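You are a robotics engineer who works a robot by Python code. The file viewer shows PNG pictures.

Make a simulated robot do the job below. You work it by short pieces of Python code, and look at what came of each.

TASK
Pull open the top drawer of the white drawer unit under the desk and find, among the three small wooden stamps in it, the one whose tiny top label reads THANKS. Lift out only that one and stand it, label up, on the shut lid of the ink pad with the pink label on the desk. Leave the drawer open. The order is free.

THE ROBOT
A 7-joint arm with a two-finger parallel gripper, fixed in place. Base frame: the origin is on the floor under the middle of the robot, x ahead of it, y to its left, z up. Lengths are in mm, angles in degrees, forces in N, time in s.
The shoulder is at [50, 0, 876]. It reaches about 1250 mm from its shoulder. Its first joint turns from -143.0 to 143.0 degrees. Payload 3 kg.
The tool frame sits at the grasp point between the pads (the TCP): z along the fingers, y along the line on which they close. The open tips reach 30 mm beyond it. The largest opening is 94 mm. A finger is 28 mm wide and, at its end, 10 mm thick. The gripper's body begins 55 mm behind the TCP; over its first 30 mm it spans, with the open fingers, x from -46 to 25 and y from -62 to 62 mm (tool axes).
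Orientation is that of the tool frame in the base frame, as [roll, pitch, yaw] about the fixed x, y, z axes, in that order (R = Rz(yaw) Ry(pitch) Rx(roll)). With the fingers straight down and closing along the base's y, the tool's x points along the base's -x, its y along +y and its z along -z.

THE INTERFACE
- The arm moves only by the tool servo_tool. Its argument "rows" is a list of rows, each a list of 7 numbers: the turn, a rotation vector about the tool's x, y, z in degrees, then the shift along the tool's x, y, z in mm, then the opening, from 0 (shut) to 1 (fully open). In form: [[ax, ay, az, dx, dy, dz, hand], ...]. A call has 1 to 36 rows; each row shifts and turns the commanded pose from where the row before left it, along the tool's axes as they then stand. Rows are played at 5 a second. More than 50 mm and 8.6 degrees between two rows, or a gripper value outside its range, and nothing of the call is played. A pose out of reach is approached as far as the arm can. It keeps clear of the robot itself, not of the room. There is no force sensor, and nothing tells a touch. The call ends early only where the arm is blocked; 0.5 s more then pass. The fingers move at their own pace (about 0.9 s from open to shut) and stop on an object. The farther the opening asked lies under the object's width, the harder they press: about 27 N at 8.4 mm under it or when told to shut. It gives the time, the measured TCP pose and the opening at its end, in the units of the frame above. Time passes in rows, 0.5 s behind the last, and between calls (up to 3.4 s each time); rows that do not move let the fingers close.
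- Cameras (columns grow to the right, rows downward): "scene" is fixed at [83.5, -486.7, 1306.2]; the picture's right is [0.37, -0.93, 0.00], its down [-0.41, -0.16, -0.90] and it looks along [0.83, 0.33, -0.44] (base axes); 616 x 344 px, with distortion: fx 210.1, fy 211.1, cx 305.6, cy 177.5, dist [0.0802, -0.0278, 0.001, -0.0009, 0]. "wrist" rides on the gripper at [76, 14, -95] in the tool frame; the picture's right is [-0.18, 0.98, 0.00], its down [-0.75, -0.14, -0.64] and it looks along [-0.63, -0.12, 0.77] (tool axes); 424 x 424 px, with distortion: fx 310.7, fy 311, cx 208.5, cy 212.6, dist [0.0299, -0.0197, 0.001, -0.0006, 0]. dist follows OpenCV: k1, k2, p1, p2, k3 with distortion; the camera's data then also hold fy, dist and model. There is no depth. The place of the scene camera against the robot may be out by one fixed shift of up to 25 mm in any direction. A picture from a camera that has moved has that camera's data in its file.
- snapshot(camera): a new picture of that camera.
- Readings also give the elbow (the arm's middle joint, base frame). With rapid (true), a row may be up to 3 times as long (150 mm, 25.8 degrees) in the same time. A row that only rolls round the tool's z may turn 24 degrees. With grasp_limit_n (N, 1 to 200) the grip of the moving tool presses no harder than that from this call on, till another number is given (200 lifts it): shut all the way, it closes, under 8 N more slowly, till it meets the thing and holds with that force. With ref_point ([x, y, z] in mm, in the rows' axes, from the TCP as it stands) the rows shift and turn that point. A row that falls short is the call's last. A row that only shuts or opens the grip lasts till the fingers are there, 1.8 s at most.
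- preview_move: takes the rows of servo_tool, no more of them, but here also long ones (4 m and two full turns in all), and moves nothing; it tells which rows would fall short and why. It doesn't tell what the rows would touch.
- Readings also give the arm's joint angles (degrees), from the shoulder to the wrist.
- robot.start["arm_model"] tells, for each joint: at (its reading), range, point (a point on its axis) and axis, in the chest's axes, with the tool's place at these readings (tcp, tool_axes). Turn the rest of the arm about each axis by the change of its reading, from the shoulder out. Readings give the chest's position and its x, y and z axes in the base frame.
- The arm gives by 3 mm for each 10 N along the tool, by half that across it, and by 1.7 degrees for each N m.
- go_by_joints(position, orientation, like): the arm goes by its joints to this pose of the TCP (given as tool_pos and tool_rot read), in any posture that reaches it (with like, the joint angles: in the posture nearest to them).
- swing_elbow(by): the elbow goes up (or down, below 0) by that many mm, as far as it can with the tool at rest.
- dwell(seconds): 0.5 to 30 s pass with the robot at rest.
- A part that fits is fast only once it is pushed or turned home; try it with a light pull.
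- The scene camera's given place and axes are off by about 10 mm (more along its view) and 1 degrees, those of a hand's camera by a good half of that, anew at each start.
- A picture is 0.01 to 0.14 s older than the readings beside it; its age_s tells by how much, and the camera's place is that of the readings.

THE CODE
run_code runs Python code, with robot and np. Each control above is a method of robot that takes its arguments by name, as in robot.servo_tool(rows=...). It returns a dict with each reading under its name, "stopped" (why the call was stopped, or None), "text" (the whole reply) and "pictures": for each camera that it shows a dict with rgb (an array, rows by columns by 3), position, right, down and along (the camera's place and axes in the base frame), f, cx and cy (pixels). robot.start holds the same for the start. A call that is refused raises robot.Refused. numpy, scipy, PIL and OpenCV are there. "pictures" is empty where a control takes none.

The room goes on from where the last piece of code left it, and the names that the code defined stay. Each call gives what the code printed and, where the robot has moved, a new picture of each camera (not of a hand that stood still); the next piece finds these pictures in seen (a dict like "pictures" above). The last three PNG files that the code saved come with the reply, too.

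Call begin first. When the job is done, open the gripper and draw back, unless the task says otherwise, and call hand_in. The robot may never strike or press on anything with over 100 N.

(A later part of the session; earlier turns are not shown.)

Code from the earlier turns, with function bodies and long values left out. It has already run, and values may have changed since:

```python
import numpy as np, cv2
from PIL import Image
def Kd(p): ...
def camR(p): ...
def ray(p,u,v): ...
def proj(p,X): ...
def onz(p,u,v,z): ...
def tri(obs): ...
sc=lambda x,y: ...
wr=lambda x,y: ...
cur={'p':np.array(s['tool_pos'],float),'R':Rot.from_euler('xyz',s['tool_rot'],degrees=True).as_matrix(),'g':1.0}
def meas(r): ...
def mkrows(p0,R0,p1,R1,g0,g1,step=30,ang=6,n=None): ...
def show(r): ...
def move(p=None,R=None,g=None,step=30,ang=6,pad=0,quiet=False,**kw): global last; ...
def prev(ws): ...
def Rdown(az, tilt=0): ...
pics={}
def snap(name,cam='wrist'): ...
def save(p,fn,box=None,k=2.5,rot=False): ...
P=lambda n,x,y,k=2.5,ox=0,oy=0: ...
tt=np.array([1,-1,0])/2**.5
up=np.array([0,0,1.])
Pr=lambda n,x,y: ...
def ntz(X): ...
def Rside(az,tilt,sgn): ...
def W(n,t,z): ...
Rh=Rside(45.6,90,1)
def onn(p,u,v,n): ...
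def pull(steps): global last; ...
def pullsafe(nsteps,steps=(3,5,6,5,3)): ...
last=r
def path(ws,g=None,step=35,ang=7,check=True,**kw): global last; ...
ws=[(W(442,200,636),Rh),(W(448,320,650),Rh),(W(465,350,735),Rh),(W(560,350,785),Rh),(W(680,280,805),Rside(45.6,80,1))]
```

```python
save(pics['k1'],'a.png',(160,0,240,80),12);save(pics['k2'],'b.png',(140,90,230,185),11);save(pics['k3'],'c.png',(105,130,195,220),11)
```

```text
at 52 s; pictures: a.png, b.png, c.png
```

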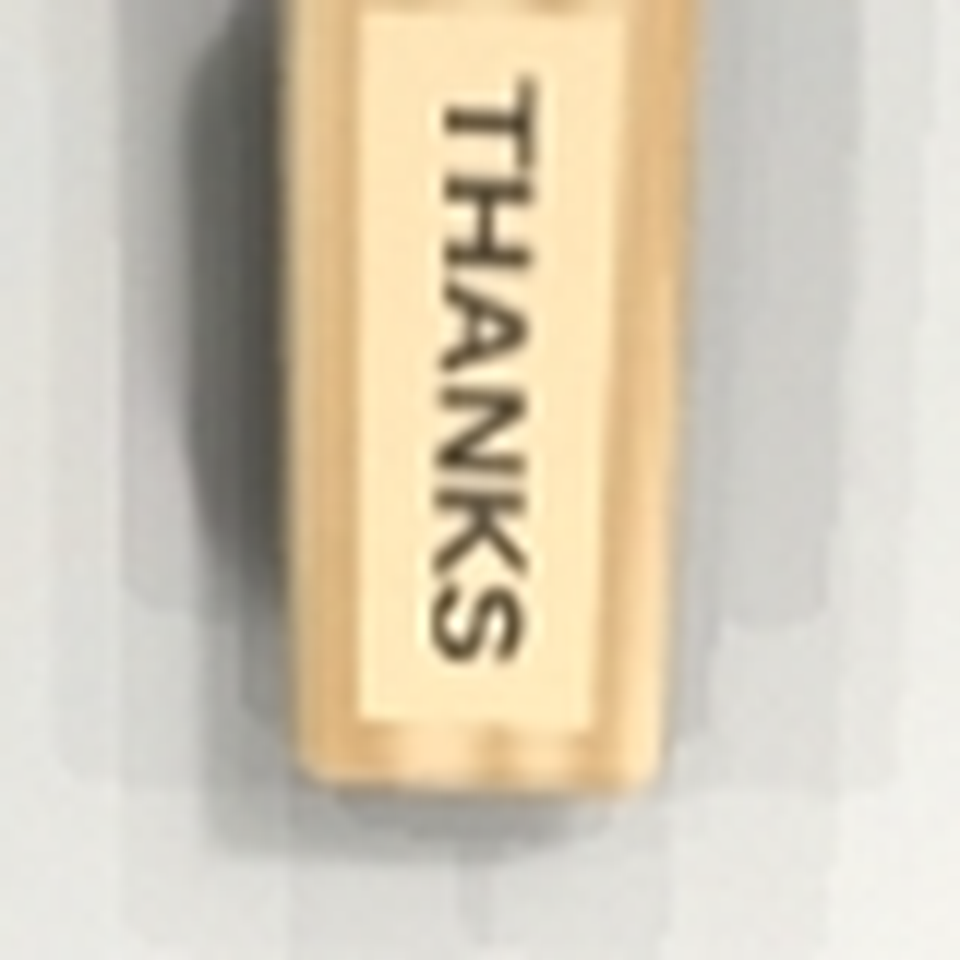

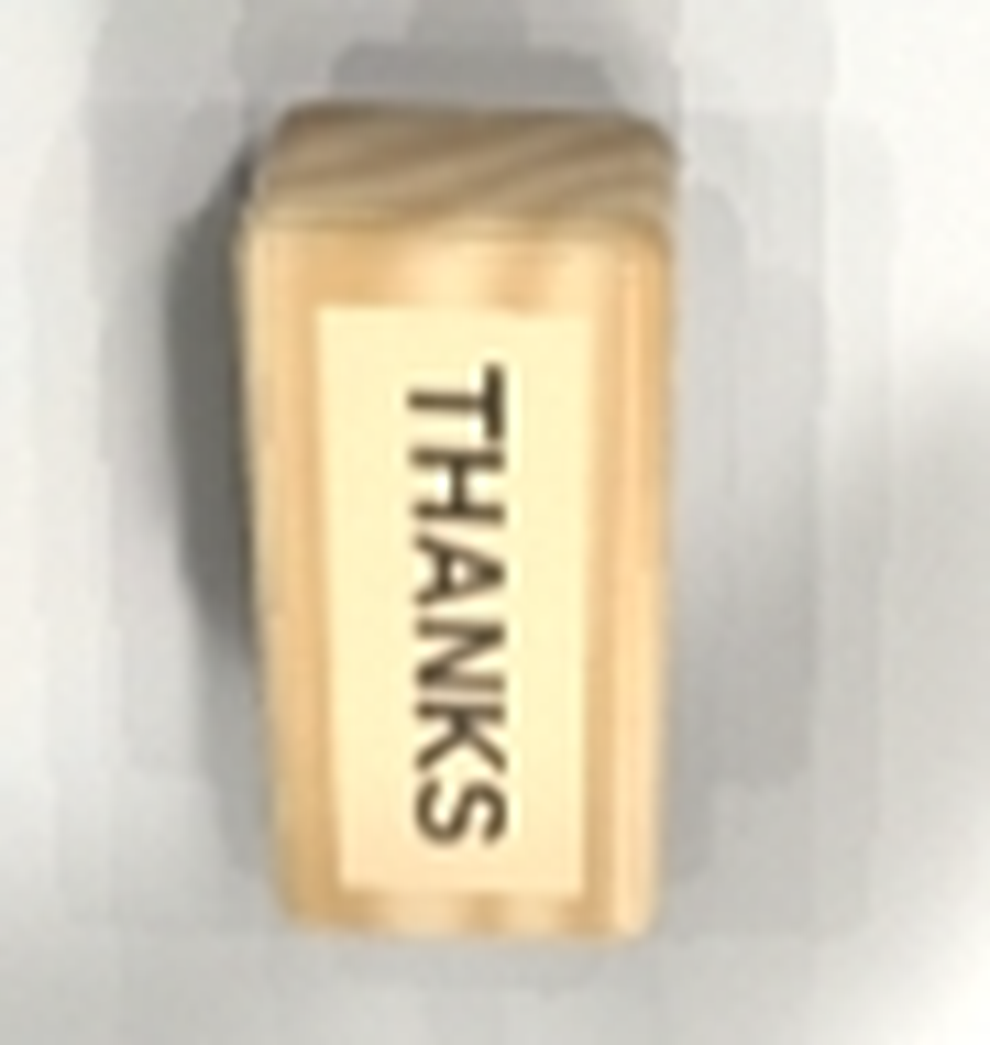

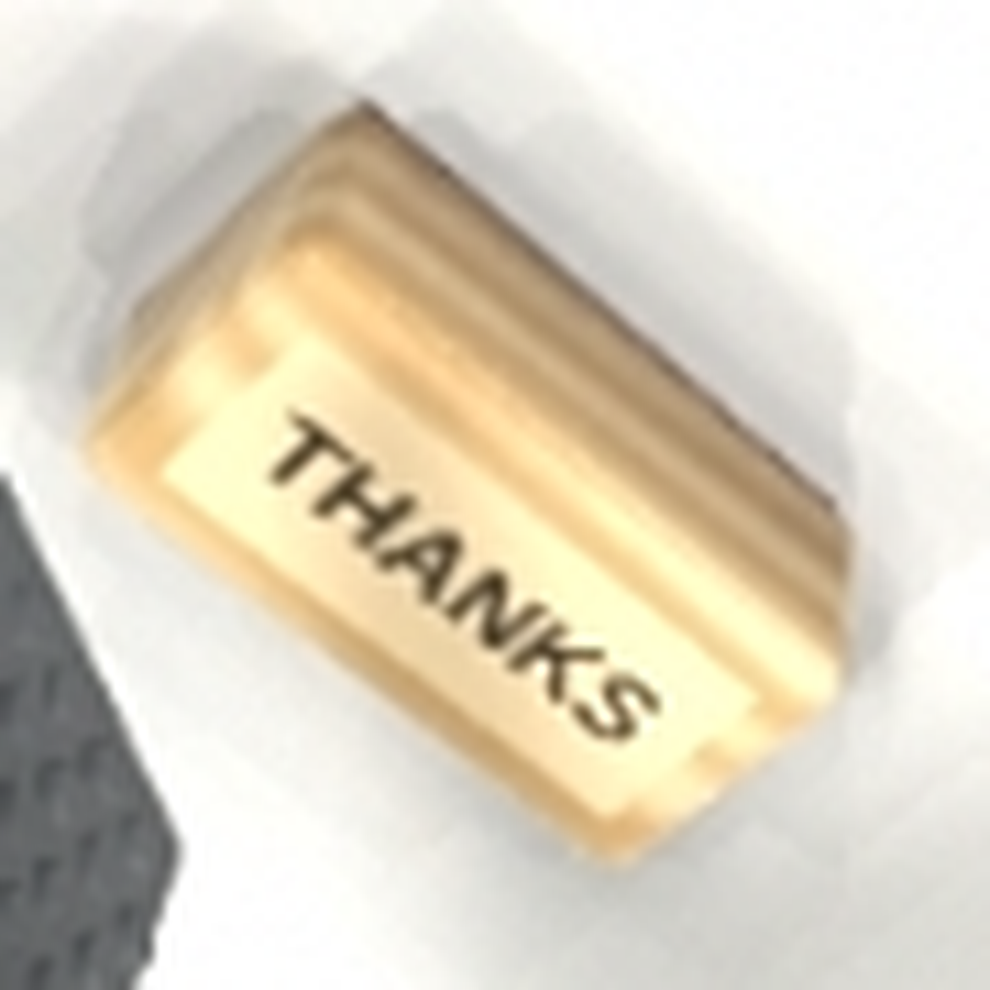

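```python
A=lambda x,y:P('k1',x,y,12,160,0);B=lambda x,y:P('k2',x,y,11,140,90);C=lambda x,y:P('k3',x,y,11,105,130)
L=[]
for a,b,c in [((360,12),(316,305),(160,474)),((630,16),(597,318),(316,333)),((590,730),(580,895),(760,695)),((360,718),(342,886),(608,815)),((447,122),(411,401),(277,480))]:
    X,e=tri([A(*a),B(*b),C(*c)]);L.append(X);print(X,ntz(X),e,ntz(tri([B(*b),C(*c)])[0]))
L=np.array(L);c0=L[:4].mean(0);ax=(L[2]+L[3]-L[0]-L[1])/2;print(c0,ntz(c0),np.degrees(np.arctan2(ax[1],ax[0])),np.linalg.norm(ax))
zt=c0[2];u=ax*[1,1,0];u/=np.linalg.norm(u);v=np.cross(up,u)
loc=lambda X:np.array([(X-c0)@u,(X-c0)@v,X[2]])
for b in [(240,215),(672,232),(657,940),(283,930)]: print(loc(onz(*B(*b),zt-1.5)))
for z in (600,604,608,612):print(z,loc(onz(*C(362,97),z)),loc(onz(*C(845,510),z)),loc(onz(*B(470,102),z)))
for a in [(75,0),(0,228),(195,0),(0,450)]:
    print([ntz(onz(*P('k3',*a),z)) for z in (675,655,604)])
```

```text
[515.51 376.86 650.78] [631.    98.04 650.78] [0.4, 0.8, 1.1] [630.56  97.45 651.77]
[505.37 389.9  651.53] [633.05  81.65 651.53] [0.4, 0.8, 0.8] [632.86  81.21 652.25]
[537.74 413.33 650.75] [672.51  87.97 650.75] [0.4, 1.0, 1.2] [671.93  87.36 651.77]
[547.   400.69 651.09] [670.12 103.46 651.09] [0.4, 1.0, 1.2] [669.57 102.85 652.03]
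[516.59 384.5  651.09] [637.17  93.4  651.09] [0.4, 0.9, 1.1] [636.77  92.83 652.05]
[526.4  395.2  651.04] [651.67  92.78 651.04] 36.49789249441756 39.72070241154127
[-23.5  -12.52 649.54]
[-23.83  12.64 649.54]
[ 25.17  13.24 649.54]
[ 25.72 -12.04 649.54]
600 [-18.85  -3.02 600.  ] [ 32.94  -2.4  600.  ] [-12.57  -2.61 600.  ]
604 [-19.67  -0.95 604.  ] [ 31.27  -0.34 604.  ] [-14.04  -2.32 604.  ]
608 [-20.49   1.12 608.  ] [ 29.6    1.72 608.  ] [-15.51  -2.04 608.  ]
612 [-21.31   3.19 612.  ] [ 27.94   3.78 612.  ] [-16.98  -1.76 612.  ]
[array([550.9 ,  24.31, 675.  ]), array([544.9 ,  31.85, 655.  ]), array([529.61,  51.07, 604.  ])]
[array([552.72,  74.82, 675.  ]), array([546.94,  88.33, 655.  ]), array([532.2 , 122.75, 604.  ])]
[array([567.5,  10.7, 675. ]), array([563.46,  16.63, 655.  ]), array([553.17,  31.75, 604.  ])]
[array([569.75, 133.75, 675.  ]), array([565.99, 154.21, 655.  ]), array([556.37, 206.38, 604.  ])]
at 52 s; pictures: none, as the robot has not moved
```

```python
for name,pts in {'Lfloor':[(25,1059),(115,680)],'Rfloor':[(862,650),(1045,1059)]}.items():
    print(name,[ntz(onz(*Pr('k1',*a),627)) for a in pts])
def ont(p,u_,v_,t):
    o,r=ray(p,u_,v_); return o+r*(t-o@tt)/(r@tt)
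for z in (655,665,675):
  for name,pts in {'Ltop':[(0,870),(85,640)],'Rtop':[(885,605),(1059,960)],'Lout':[(0,790),(63,610)],'Rout':[(905,570),(1059,880)]}.items():
    print(z,name,[ntz(onz(*Pr('k1',*a),z)) for a in pts])
def fdir(az): return np.array([np.cos(np.radians(az)),np.sin(np.radians(az)),0])
padc=np.array([512.2,906,766.])
for az in (126.5,-53.5):
    G=c0*[1,1,0]-10*fdir(az)+663*up
    print(az);prev([(G+110*up,Rdown(az,40)),(G,Rdown(az,40))])
for az in (63,75,85,95):
  for t in (36,40,45):
    G=padc-10*fdir(az)+35*up
    print(az,t,end=' ');prev([(W(720,0,880),Rdown(az,t)),(G+50*up,Rdown(az,t)),(G,Rdown(az,t))])
```

```text
Lfloor [array([650.61, -77.22, 627.  ]), array([786.56, -82.27, 627.  ])]
Rfloor [array([768.6 , 241.51, 627.  ]), array([618.95, 244.22, 627.  ])]
655 Ltop [array([700.98, -86.96, 655.  ]), array([789.34, -83.25, 655.  ])]
655 Rtop [array([773.13, 243.94, 655.  ]), array([641.34, 246.23, 655.  ])]
655 Lout [array([728.91, -96.14, 655.  ]), array([805.23, -96.24, 655.  ])]
655 Rout [array([789.79, 259.34, 655.  ]), array([663.48, 258.38, 655.  ])]
665 Ltop [array([697.41, -80.67, 665.  ]), array([782.51, -77.11, 665.  ])]
665 Rtop [array([766.9 , 237.99, 665.  ]), array([639.98, 240.2 , 665.  ])]
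665 Lout [array([724.31, -89.52, 665.  ]), array([797.81, -89.62, 665.  ])]
665 Rout [array([782.94, 252.83, 665.  ]), array([661.3, 251.9, 665. ])]
675 Ltop [array([693.84, -74.39, 675.  ]), array([775.67, -70.96, 675.  ])]
675 Rtop [array([760.66, 232.04, 675.  ]), array([638.61, 234.17, 675.  ])]
675 Lout [array([719.71, -82.9 , 675.  ]), array([790.39, -82.99, 675.  ])]
675 Rout [array([776.09, 246.31, 675.  ]), array([659.11, 245.41, 675.  ])]
126.5
8 every row is in reach
-53.5
5 every row is in reach
63 36 9 every row is in reach
63 40 9 every row is in reach
63 45 9 every row is in reach
75 36 9 every row is in reach
75 40 9 every row is in reach
75 45 10 every row is in reach
85 36 10 every row is in reach
85 40 10 every row is in reach
85 45 10 every row is in reach
95 36 10 would fall short: row 9, 10 (row 9: the arm can't take that pose from this posture; short by 17.0 mm and 0.0 degrees; no clear posture reaches the last pose from here; it does with the tool turned by [1.0, -12.0, -9.0] degrees about the base axes)
95 40 10 would fall short: row 9, 10 (row 9: the arm can't take that pose from this posture; short by 4.0 mm and 0.0 degrees; no clear posture reaches the last pose from here; it does with the tool turned by [1.0, -11.0, -10.0] degrees about the base axes)
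95 45 10 every row is in reach
at 52 s; pictures: scene, wrist
```

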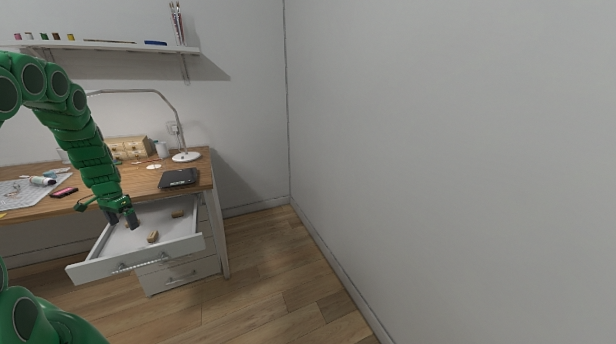

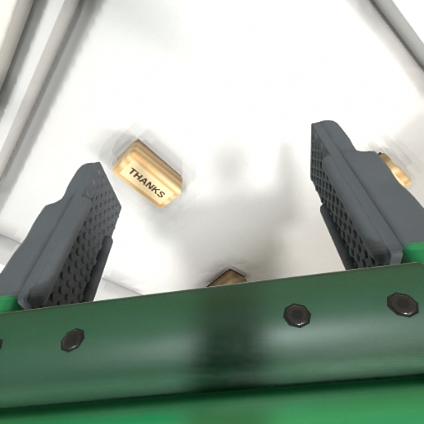

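```python
az=-53.5;Rg=Rdown(az,40);G=c0*[1,1,0]-10*fdir(az)+663*up
path([(G+110*up-20*fdir(az),Rg),(G+55*up-25*fdir(az),Rg)],g=0.85)
robot.dwell(seconds=0.5)
save(snap('g1'),'a.png',rot=True);save(snap('sg1','scene'),'b.png',(40,140,240,300),5)
```

```text
5 every row is in reach
t 54.9 pos [506.7, 422.1, 717.7] rot [-179.9, 39.9, 126.6] w 79.7 q [-34.7, 21.1, -22.5, 18.4, -14.5, 20.6, 135.7] elbow [300.7, 442.6, 1126.7] stop None
ntz [656.76  59.82 717.7 ] err [ 1.11 -1.23 -0.3 ]
at 55 s; pictures: scene, wrist, a.png, b.png
```

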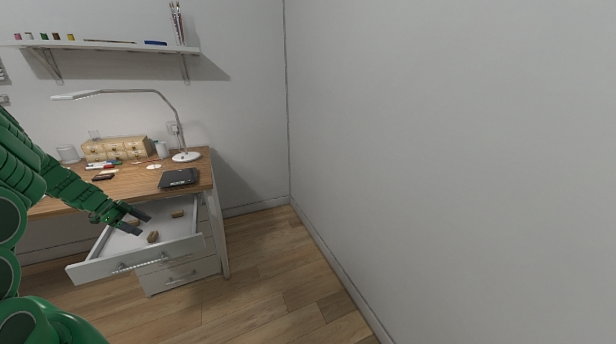

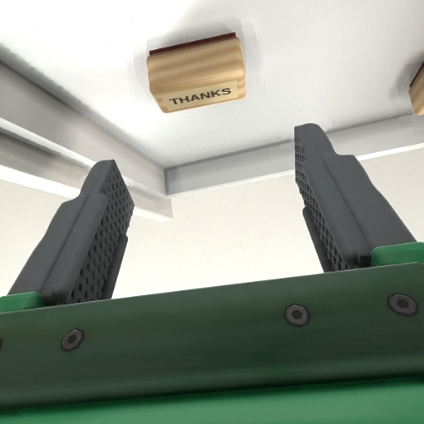

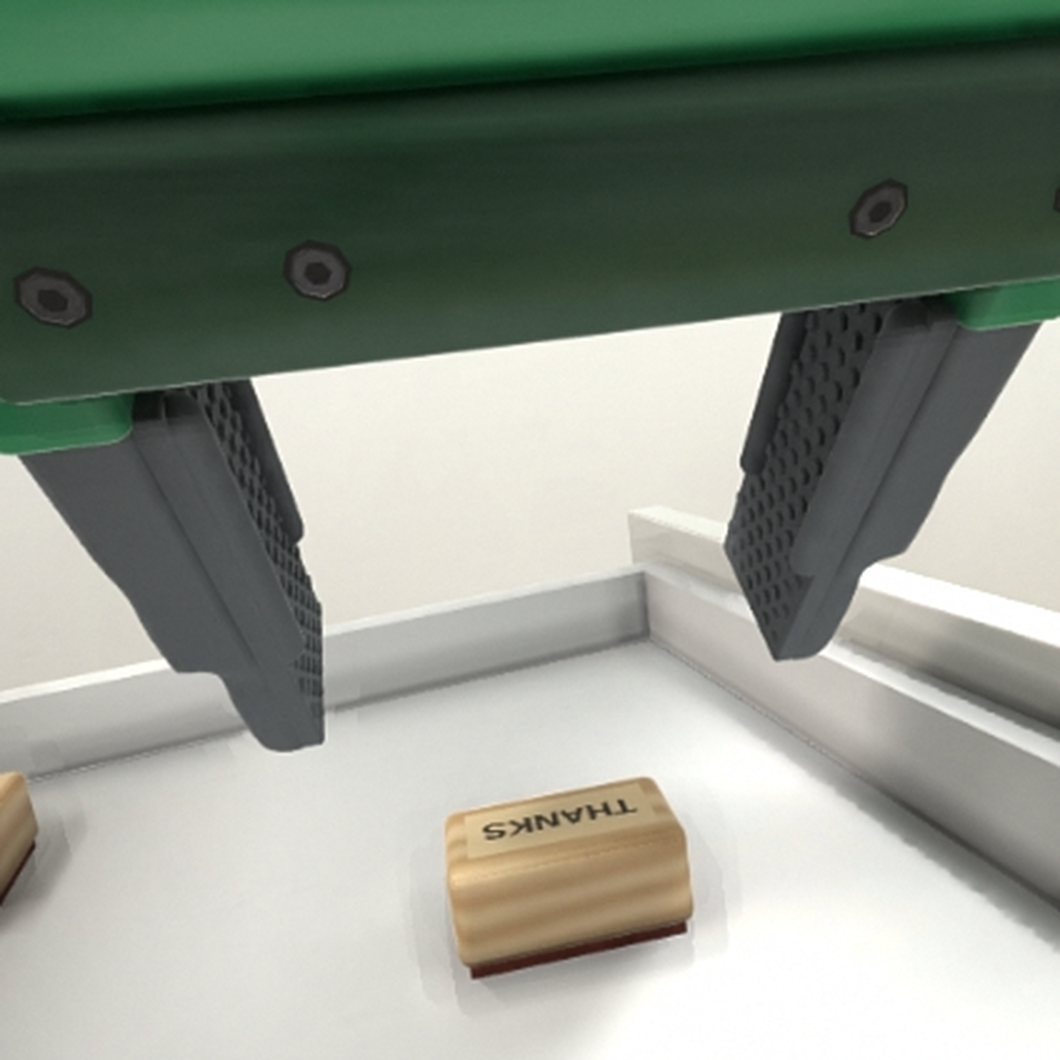

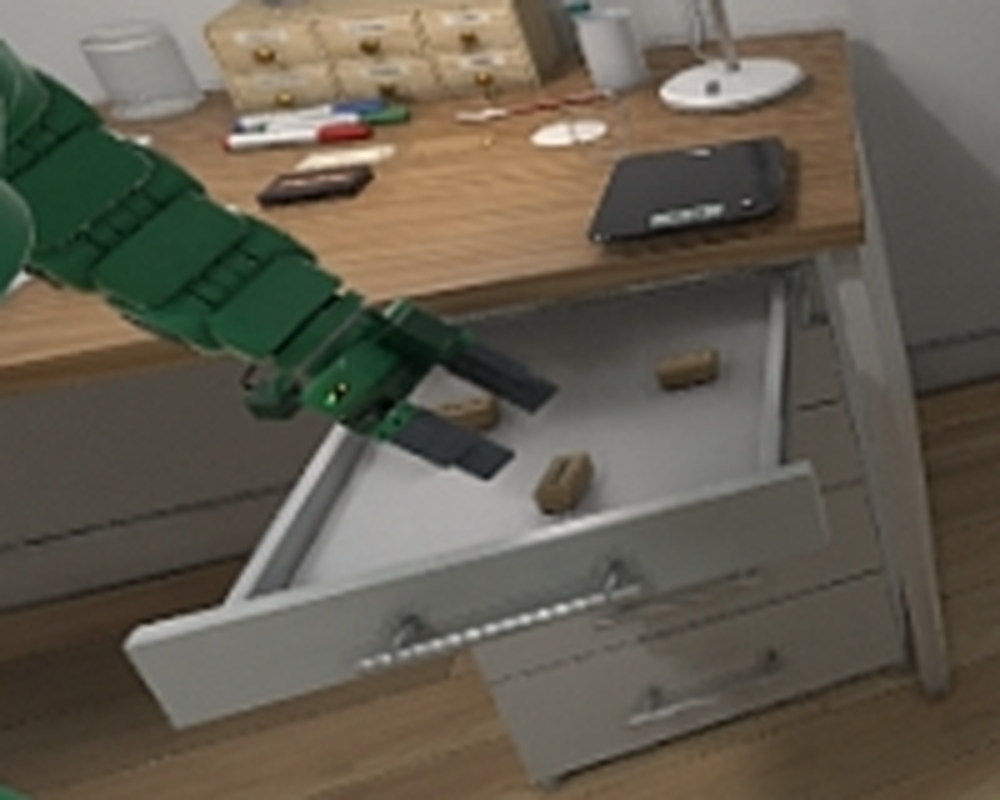

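```python
D=lambda x,y:Pr('g1',x,y)
for b,c,d in [((316,305),(160,474),(638,783)),((597,318),(316,333),(657,822)),((580,895),(760,695),(467,857)),((342,886),(608,815),(465,815))]:
    X,e=tri([B(*b),C(*c),D(*d)]);print(loc(X),e)
for c,d in [((362,97),(686,931)),((845,505),(472,978))]:
    X,e=tri([C(*c),D(*d)]);print(loc(X),e)
def onv(p,u_,v_,vv):
    o,r=ray(p,u_,v_); return o+r*(vv-(o-c0)@v)/(r@v)
for d in [(686,931),(472,978),(686,921),(472,966)]: print(loc(onv(*D(*d),11.3)))
for d in [(688,850),(452,890)]: print(loc(onv(*D(*d),12.5)))
move(G+22*up-10*fdir(az),Rg,step=12)
robot.dwell(seconds=0.5)
save(snap('g2'),'a.png',rot=True);save(snap('sg2','scene'),'b.png',(40,140,240,300),5)
```

```text
[-20.46  -7.64 651.14] [1.4, 0.4, 1.1]
[-20.26   8.61 651.05] [1.1, 0.5, 0.9]
[ 19.26   8.33 651.01] [1.4, 0.7, 0.8]
[ 19.07  -7.32 651.28] [1.6, 0.6, 1.0]
[-24.24  10.34 625.53] [0.2, 0.2]
[ 21.39  11.61 626.17] [0.3, 0.3]
[-24.15  11.3  626.15]
[ 21.16  11.3  625.63]
[-24.35  11.3  628.46]
[ 20.81  11.3  628.32]
[-25.85  12.5  645.31]
[ 22.43  12.5  646.65]
t 56.4 pos [513.2, 411.8, 685.8] rot [-179.9, 39.9, 126.6] w 79.7 q [-32.2, 22.3, -23.4, 18.1, -16.8, 20.1, 138.1] elbow [318.1, 441.5, 1101.2] stop None
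  err [-1.31  0.53  0.8 ] 0.13
at 57 s; pictures: scene, wrist, a.png, b.png
```

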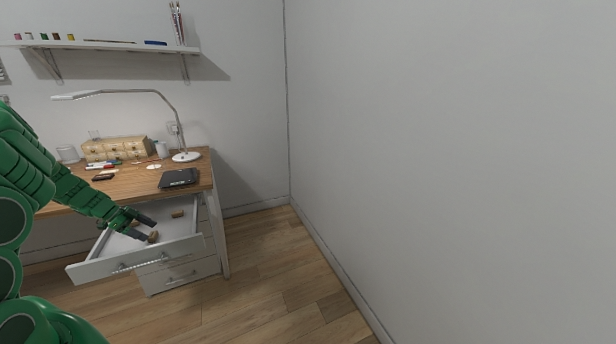

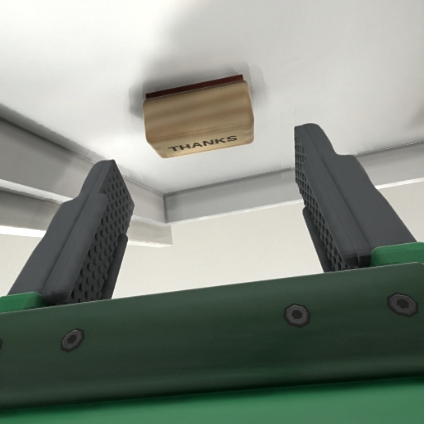

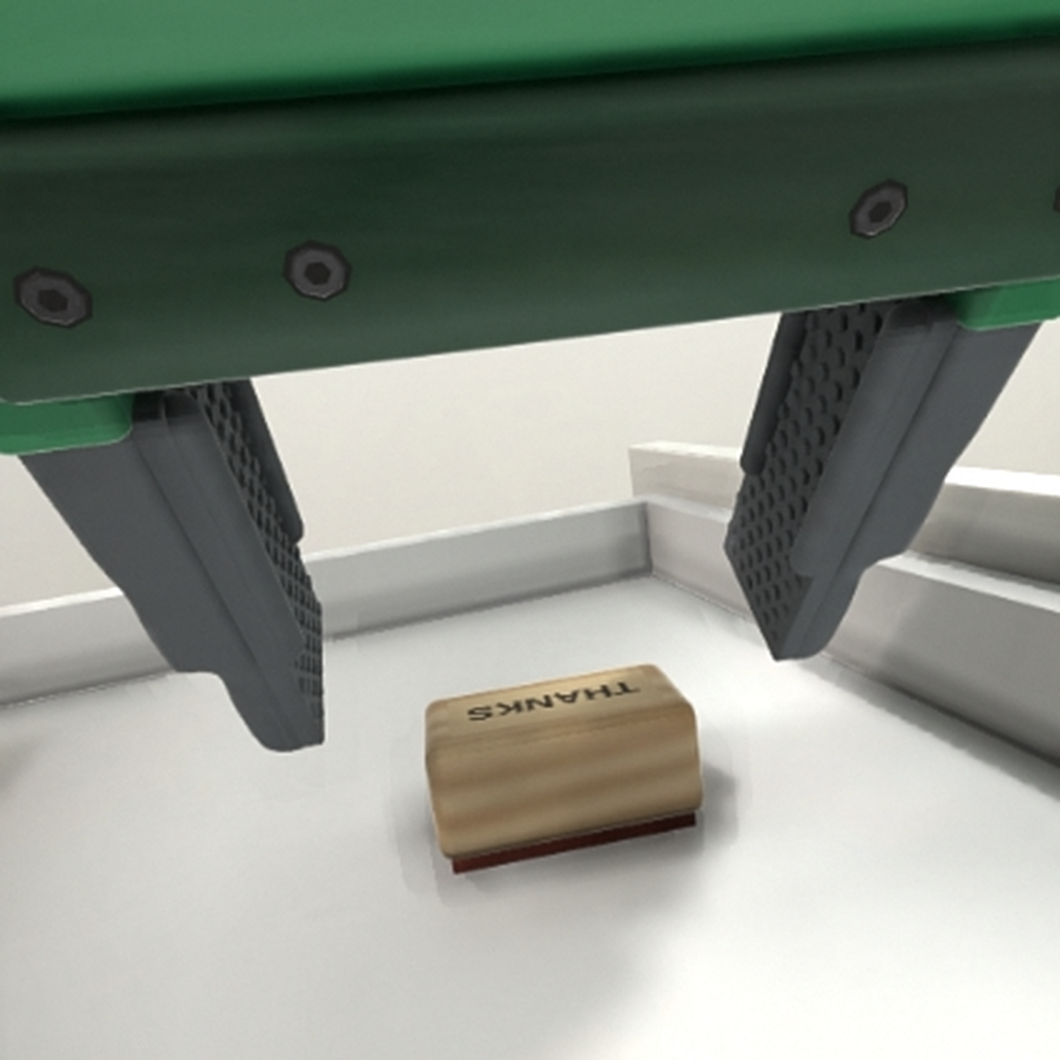

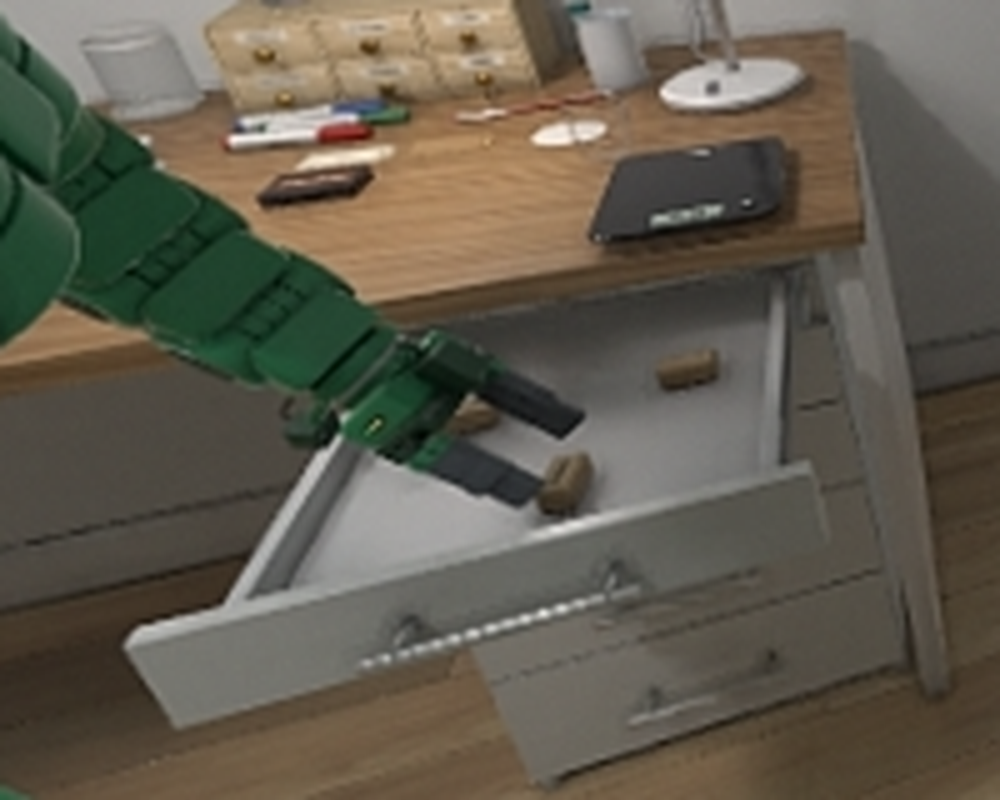

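```python
E=lambda x,y:Pr('g2',x,y)
for d in [(695,824),(454,873)]: print(loc(onv(*E(*d),11.3)))
G2=c0*[1,1,0]-1.3*u-9*fdir(az)+662*up
move(G2,Rg,step=7,pad=1)
last=robot.dwell(seconds=0.5);show(last);print(meas(last)[0]-G2)
save(snap('g3'),'a.png',rot=True);save(snap('sg3','scene'),'b.png',(40,140,240,300),5)
```

```text
[-24.58  11.3  625.61]
[ 20.66  11.3  625.17]
t 58.1 pos [518.7, 404.5, 662.5] rot [179.6, 40.0, 126.2] w 79.7 q [-30.2, 23.2, -24.1, 17.9, -18.9, 19.7, 140.4] elbow [326.8, 437.0, 1080.2] stop None
  err [-1.31  2.84  0.5 ] 0.31
t 58.6 pos [518.7, 404.6, 662.7] rot [179.6, 40.0, 126.2] w 79.7 q [-30.2, 23.2, -24.1, 17.9, -18.9, 19.7, 140.4] elbow [326.8, 437.0, 1080.2] stop None
[-1.31  2.94  0.7 ]
at 59 s; pictures: scene, wrist, a.png, b.png
```

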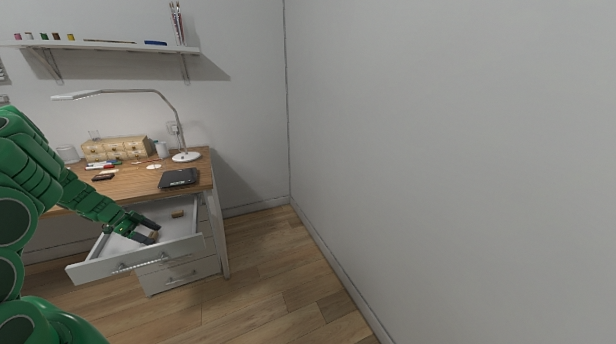

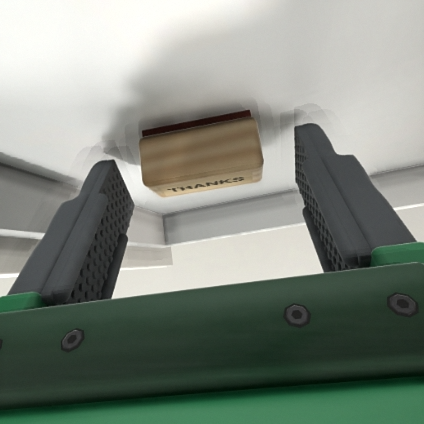

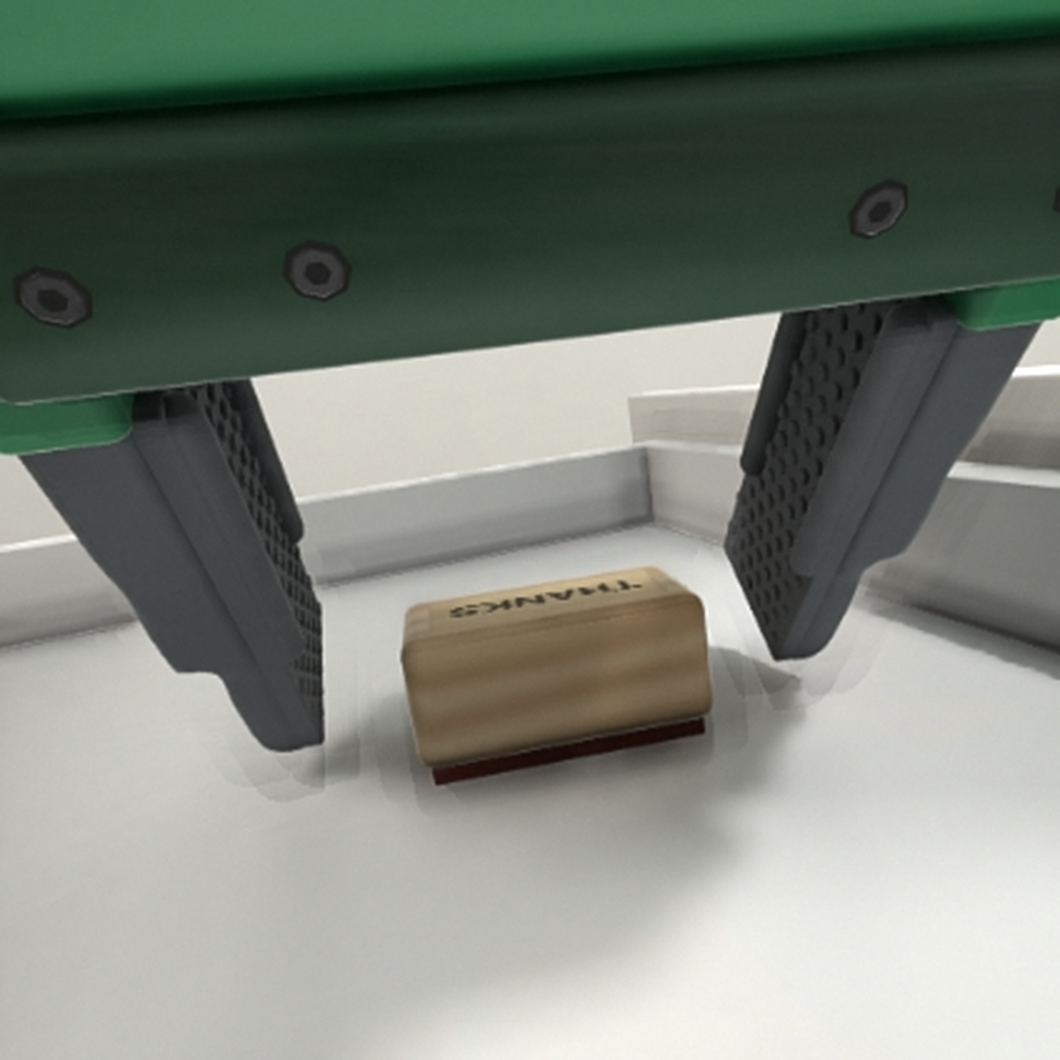

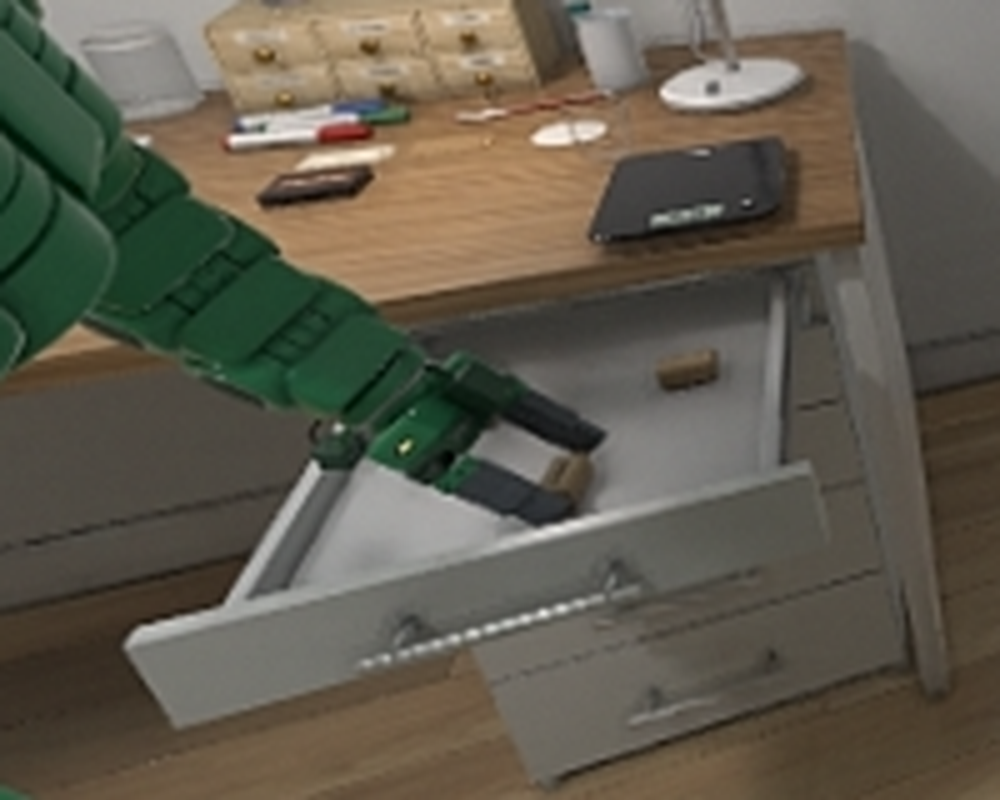

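```python
pm,Rm=meas(last)
d=Rm.T@(2*fdir(az)-0.8*up-1.0*u)
last=robot.servo_tool(rows=[[0,0,0,*map(float,d),0.85],[0,0,0,0,0,0,0.65],[0,0,0,0,0,0,0.65]]);show(last)
last=robot.servo_tool(rows=[[0,0,0,0,0,0,0.0]]*3,grasp_limit_n=15);show(last);cur['g']=0.0
last=robot.dwell(seconds=0.5);show(last)
pG,RG=meas(last);print(loc(pG))
save(snap('g4'),'a.png',rot=True)
```

```text
t 59.4 pos [519.4, 401.5, 661.9] rot [179.6, 40.0, 126.3] w 60.6 q [-30.1, 23.2, -24.2, 18.0, -18.9, 19.6, 140.4] elbow [325.7, 439.5, 1082.2] stop None
t 60.8 pos [518.8, 401.3, 661.4] rot [179.6, 40.0, 126.3] w 49.2 q [-30.1, 23.2, -24.2, 18.0, -18.9, 19.6, 140.5] elbow [325.7, 439.5, 1082.2] stop None
t 61.3 pos [518.8, 401.4, 661.4] rot [179.6, 40.0, 126.3] w 49.5 q [-30.1, 23.2, -24.2, 18.0, -18.9, 19.6, 140.5] elbow [325.7, 439.5, 1082.2] stop None
[ -2.42   9.51 661.4 ]
at 61 s; pictures: scene, wrist, a.png
```

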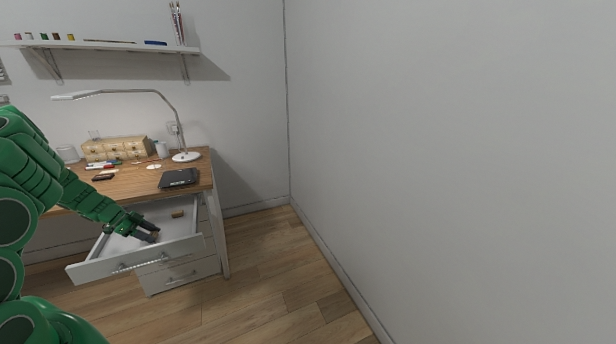

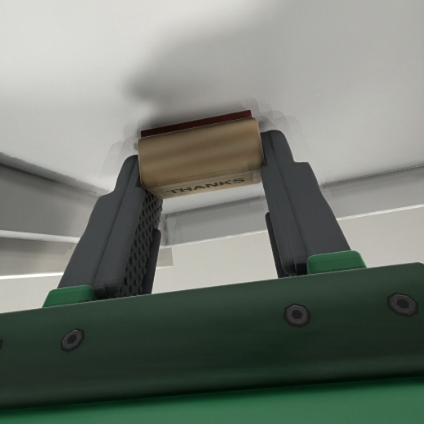

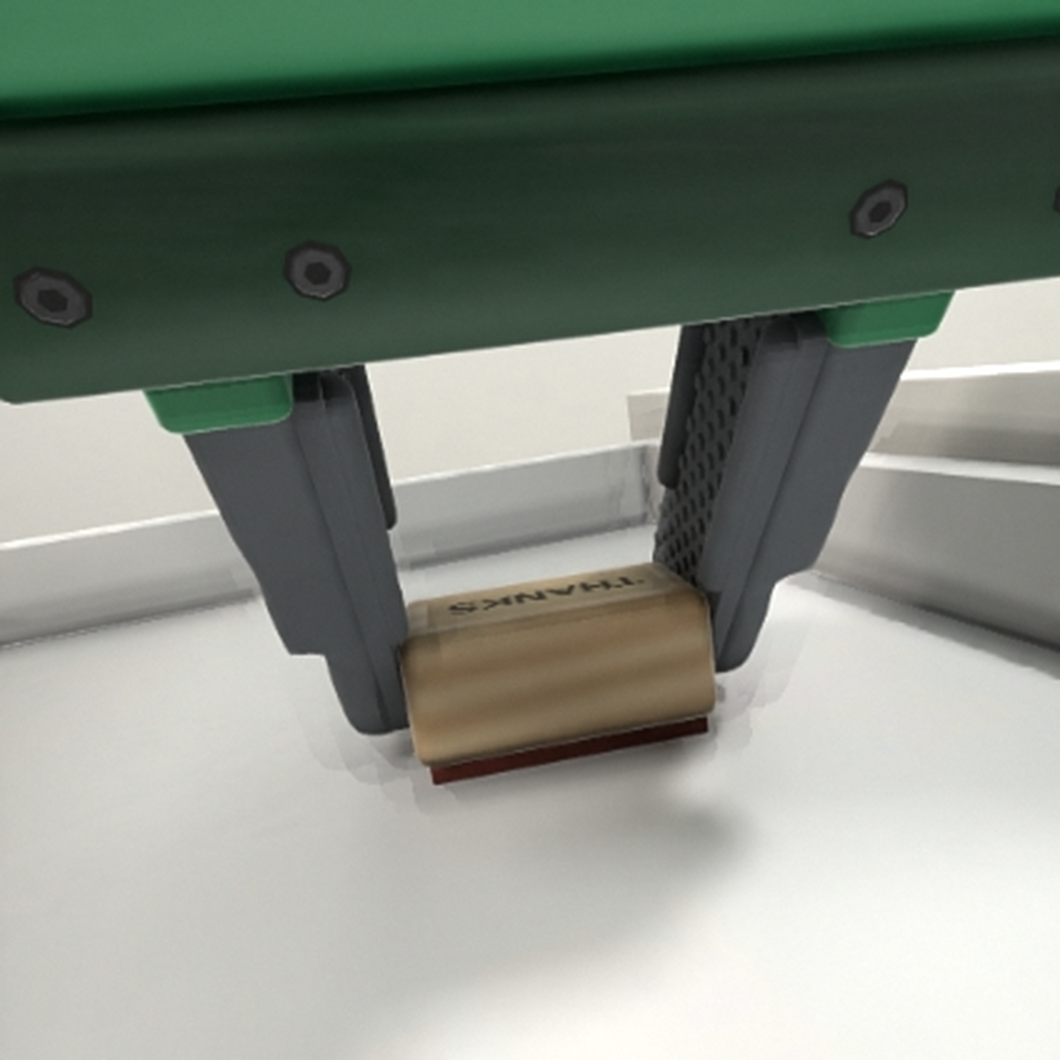

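```python
move(pG+25*up,Rg,step=7)
move(pG+190*up,Rg,step=25)
last=robot.dwell(seconds=0.5)
save(snap('g5'),'a.png',rot=True);save(snap('sg5','scene'),'b.png',(40,140,240,300),5)
```

```text
t 62.6 pos [520.3, 401.2, 686.4] rot [-179.8, 40.3, 126.7] w 49.5 q [-31.4, 22.1, -23.6, 18.4, -16.9, 19.8, 137.8] elbow [319.4, 434.7, 1102.6] stop None
  err [ 1.5 -0.2  0. ] 0.34
t 64.5 pos [518.1, 399.0, 850.0] rot [-180.0, 40.0, 126.7] w 49.5 q [-39.6, 16.1, -18.0, 20.7, -13.3, 21.2, 125.4] elbow [280.0, 418.4, 1238.9] stop None
  err [-0.7 -2.4 -1.4] 0.2
at 65 s; pictures: scene, wrist, a.png, b.png
```

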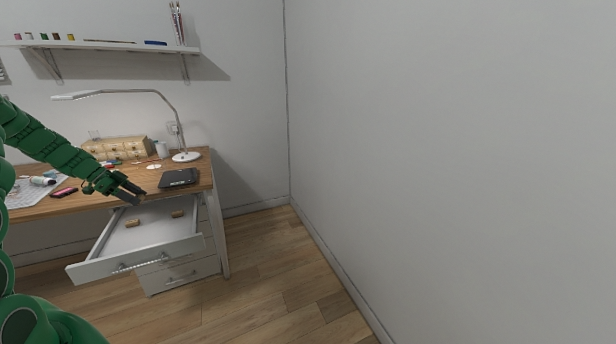

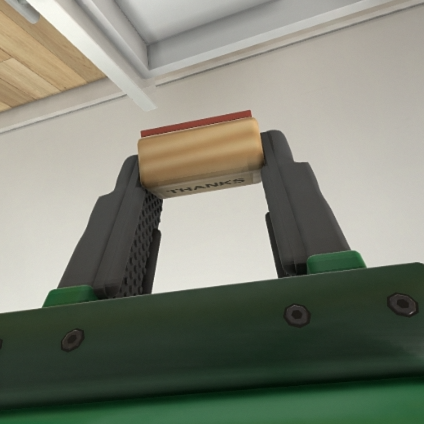

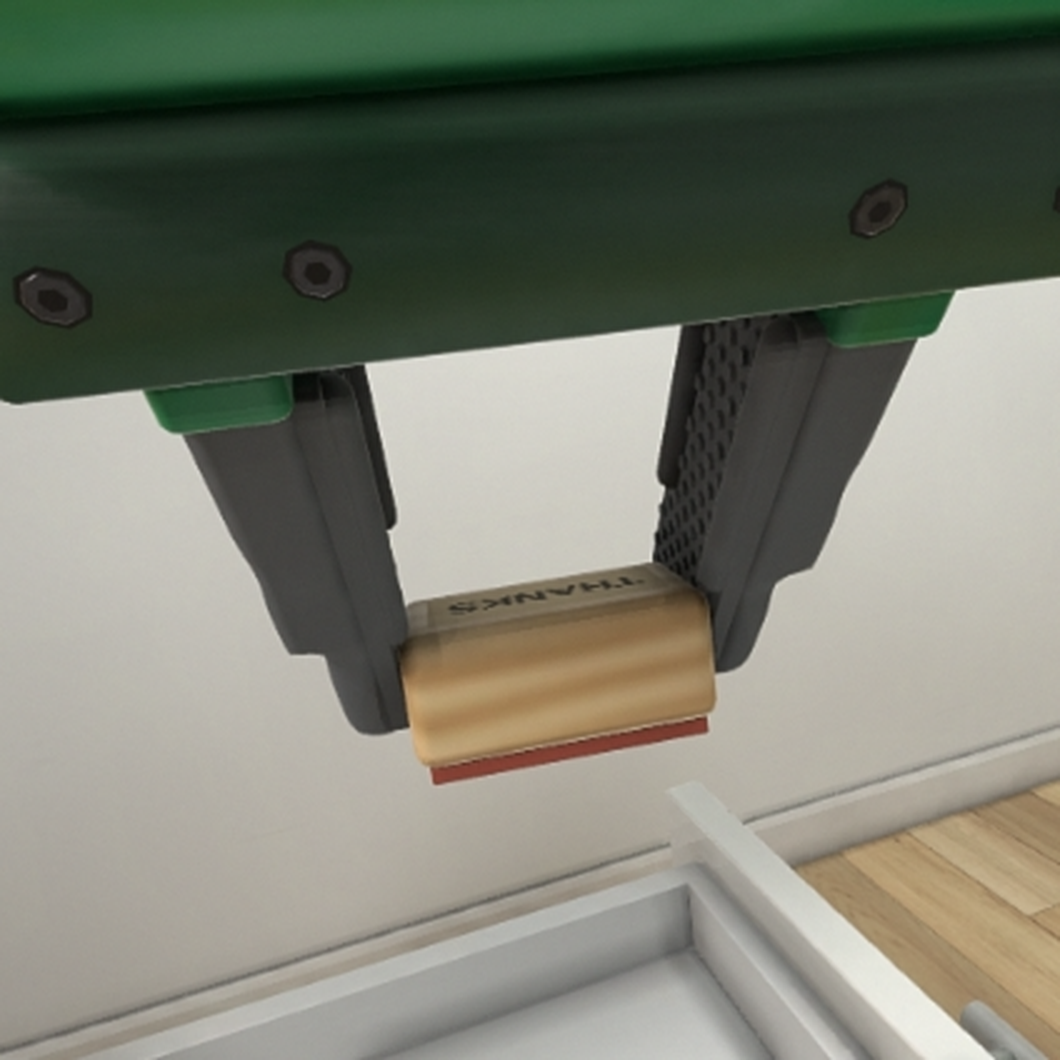

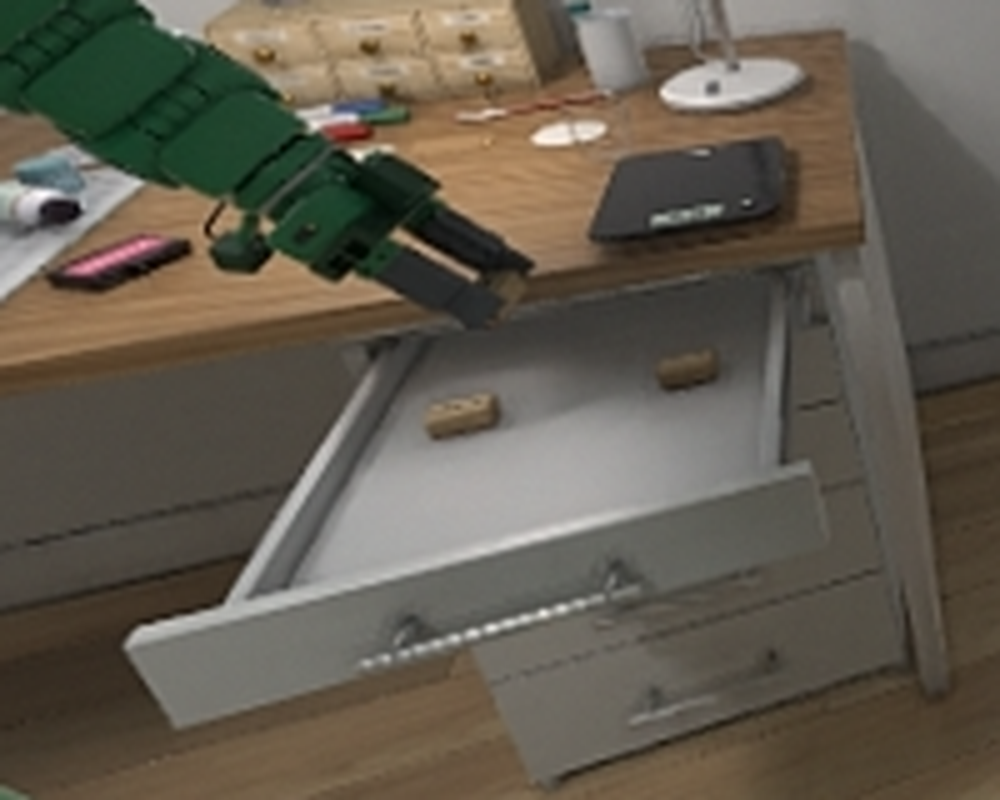

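```python
azp=82;Rp=Rdown(azp,40)
Gp=padc-9.5*fdir(azp)+36*up
ws=[(W(700,20,900),Rdown(-10,40)),(W(770,-90,900),Rdown(40,40)),(Gp+80*up-70*fdir(azp),Rp)]
prev(ws+[(Gp+40*up,Rp),(Gp-8*up+8*fdir(63),Rp)])
path(ws,step=30,ang=6)
last=robot.dwell(seconds=0.5)
save(snap('p1'),'a.png',rot=True)
```

```text
11 every row is in reach
9 every row is in reach
t 70.9 pos [502.8, 828.0, 885.5] rot [179.8, 39.9, -98.3] w 49.2 q [-86.0, 24.0, 20.7, 6.8, 17.3, 15.1, -47.9] elbow [322.0, 470.7, 1157.6] stop None
ntz [ 941.02 -229.95  885.5 ] err [1.66 0.73 3.5 ]
at 71 s; pictures: scene, wrist, a.png
```

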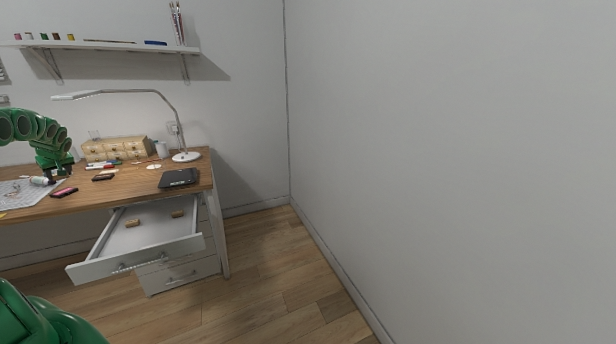

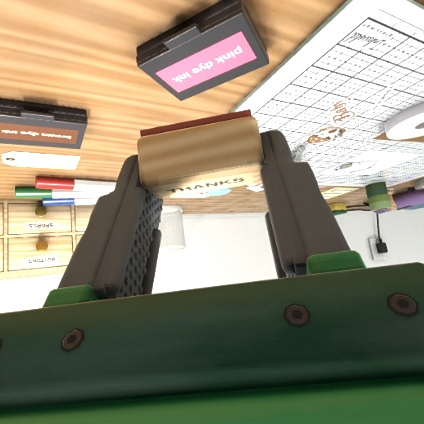

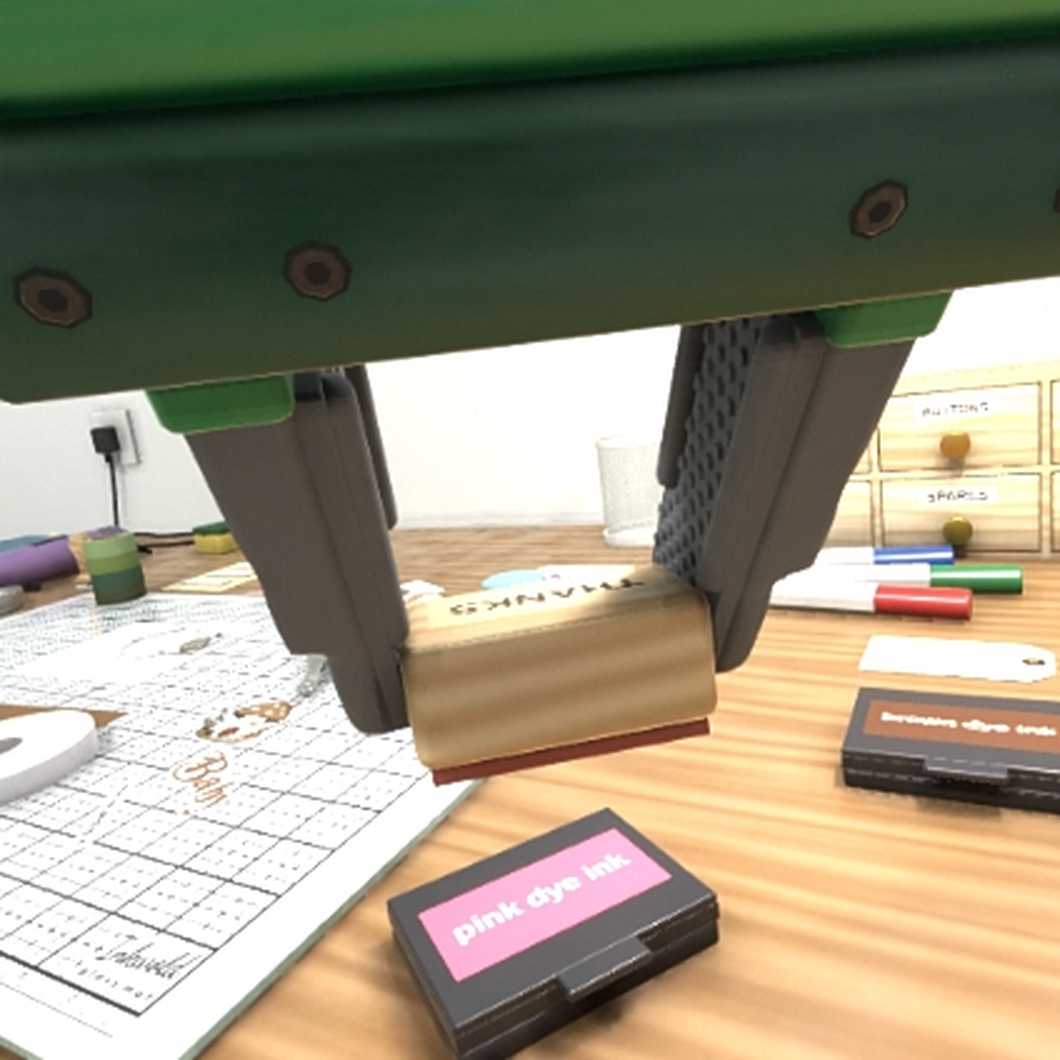

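```python
a=Image.fromarray(pics['g5']['rgb']).crop((125,100,275,210)).resize((1200,880),Image.LANCZOS);a.save('a.png')
b=Image.fromarray(pics['p1']['rgb']).crop((125,100,275,210)).resize((1200,880),Image.LANCZOS);b.save('b.png')
LP=[]
for a,b,c in [((602,296),(654,292),(455,983)),((738,403),(836,466),(418,914)),((390,642),(402,786),(614,827)),((246,556),(217,634),(671,877)),((415,686),(438,856),(609,808)),((820,410),(944,492),(387,900))]:
    X,e=tri([P('d1',*a,12,200,110),P('d2',*b,11,165,120),Pr('p1',*c)]);LP.append(X);print(X,e)
LP=np.array(LP);print(LP[:4].mean(0))
for c in [(609,808),(387,900),(455,1028),(718,895)]: print(onz(*Pr('p1',*c),766))
```

```text
[483.01 885.16 766.07] [1.2, 0.6, 0.9]
[477.58 915.25 766.19] [0.9, 0.5, 1.1]
[542.49 927.56 767.42] [1.3, 0.2, 1.3]
[547.72 896.49 768.16] [0.8, 0.2, 0.9]
[545.51 940.1  766.44] [1.3, 0.3, 1.5]
[469.41 924.88 766.02] [1.3, 0.5, 1.7]
[512.7  906.11 766.96]
[547.42 941.84 766.  ]
[470.63 927.13 766.  ]
[481.06 872.52 766.  ]
[558.03 887.18 766.  ]
at 71 s; pictures: a.png, b.png
```

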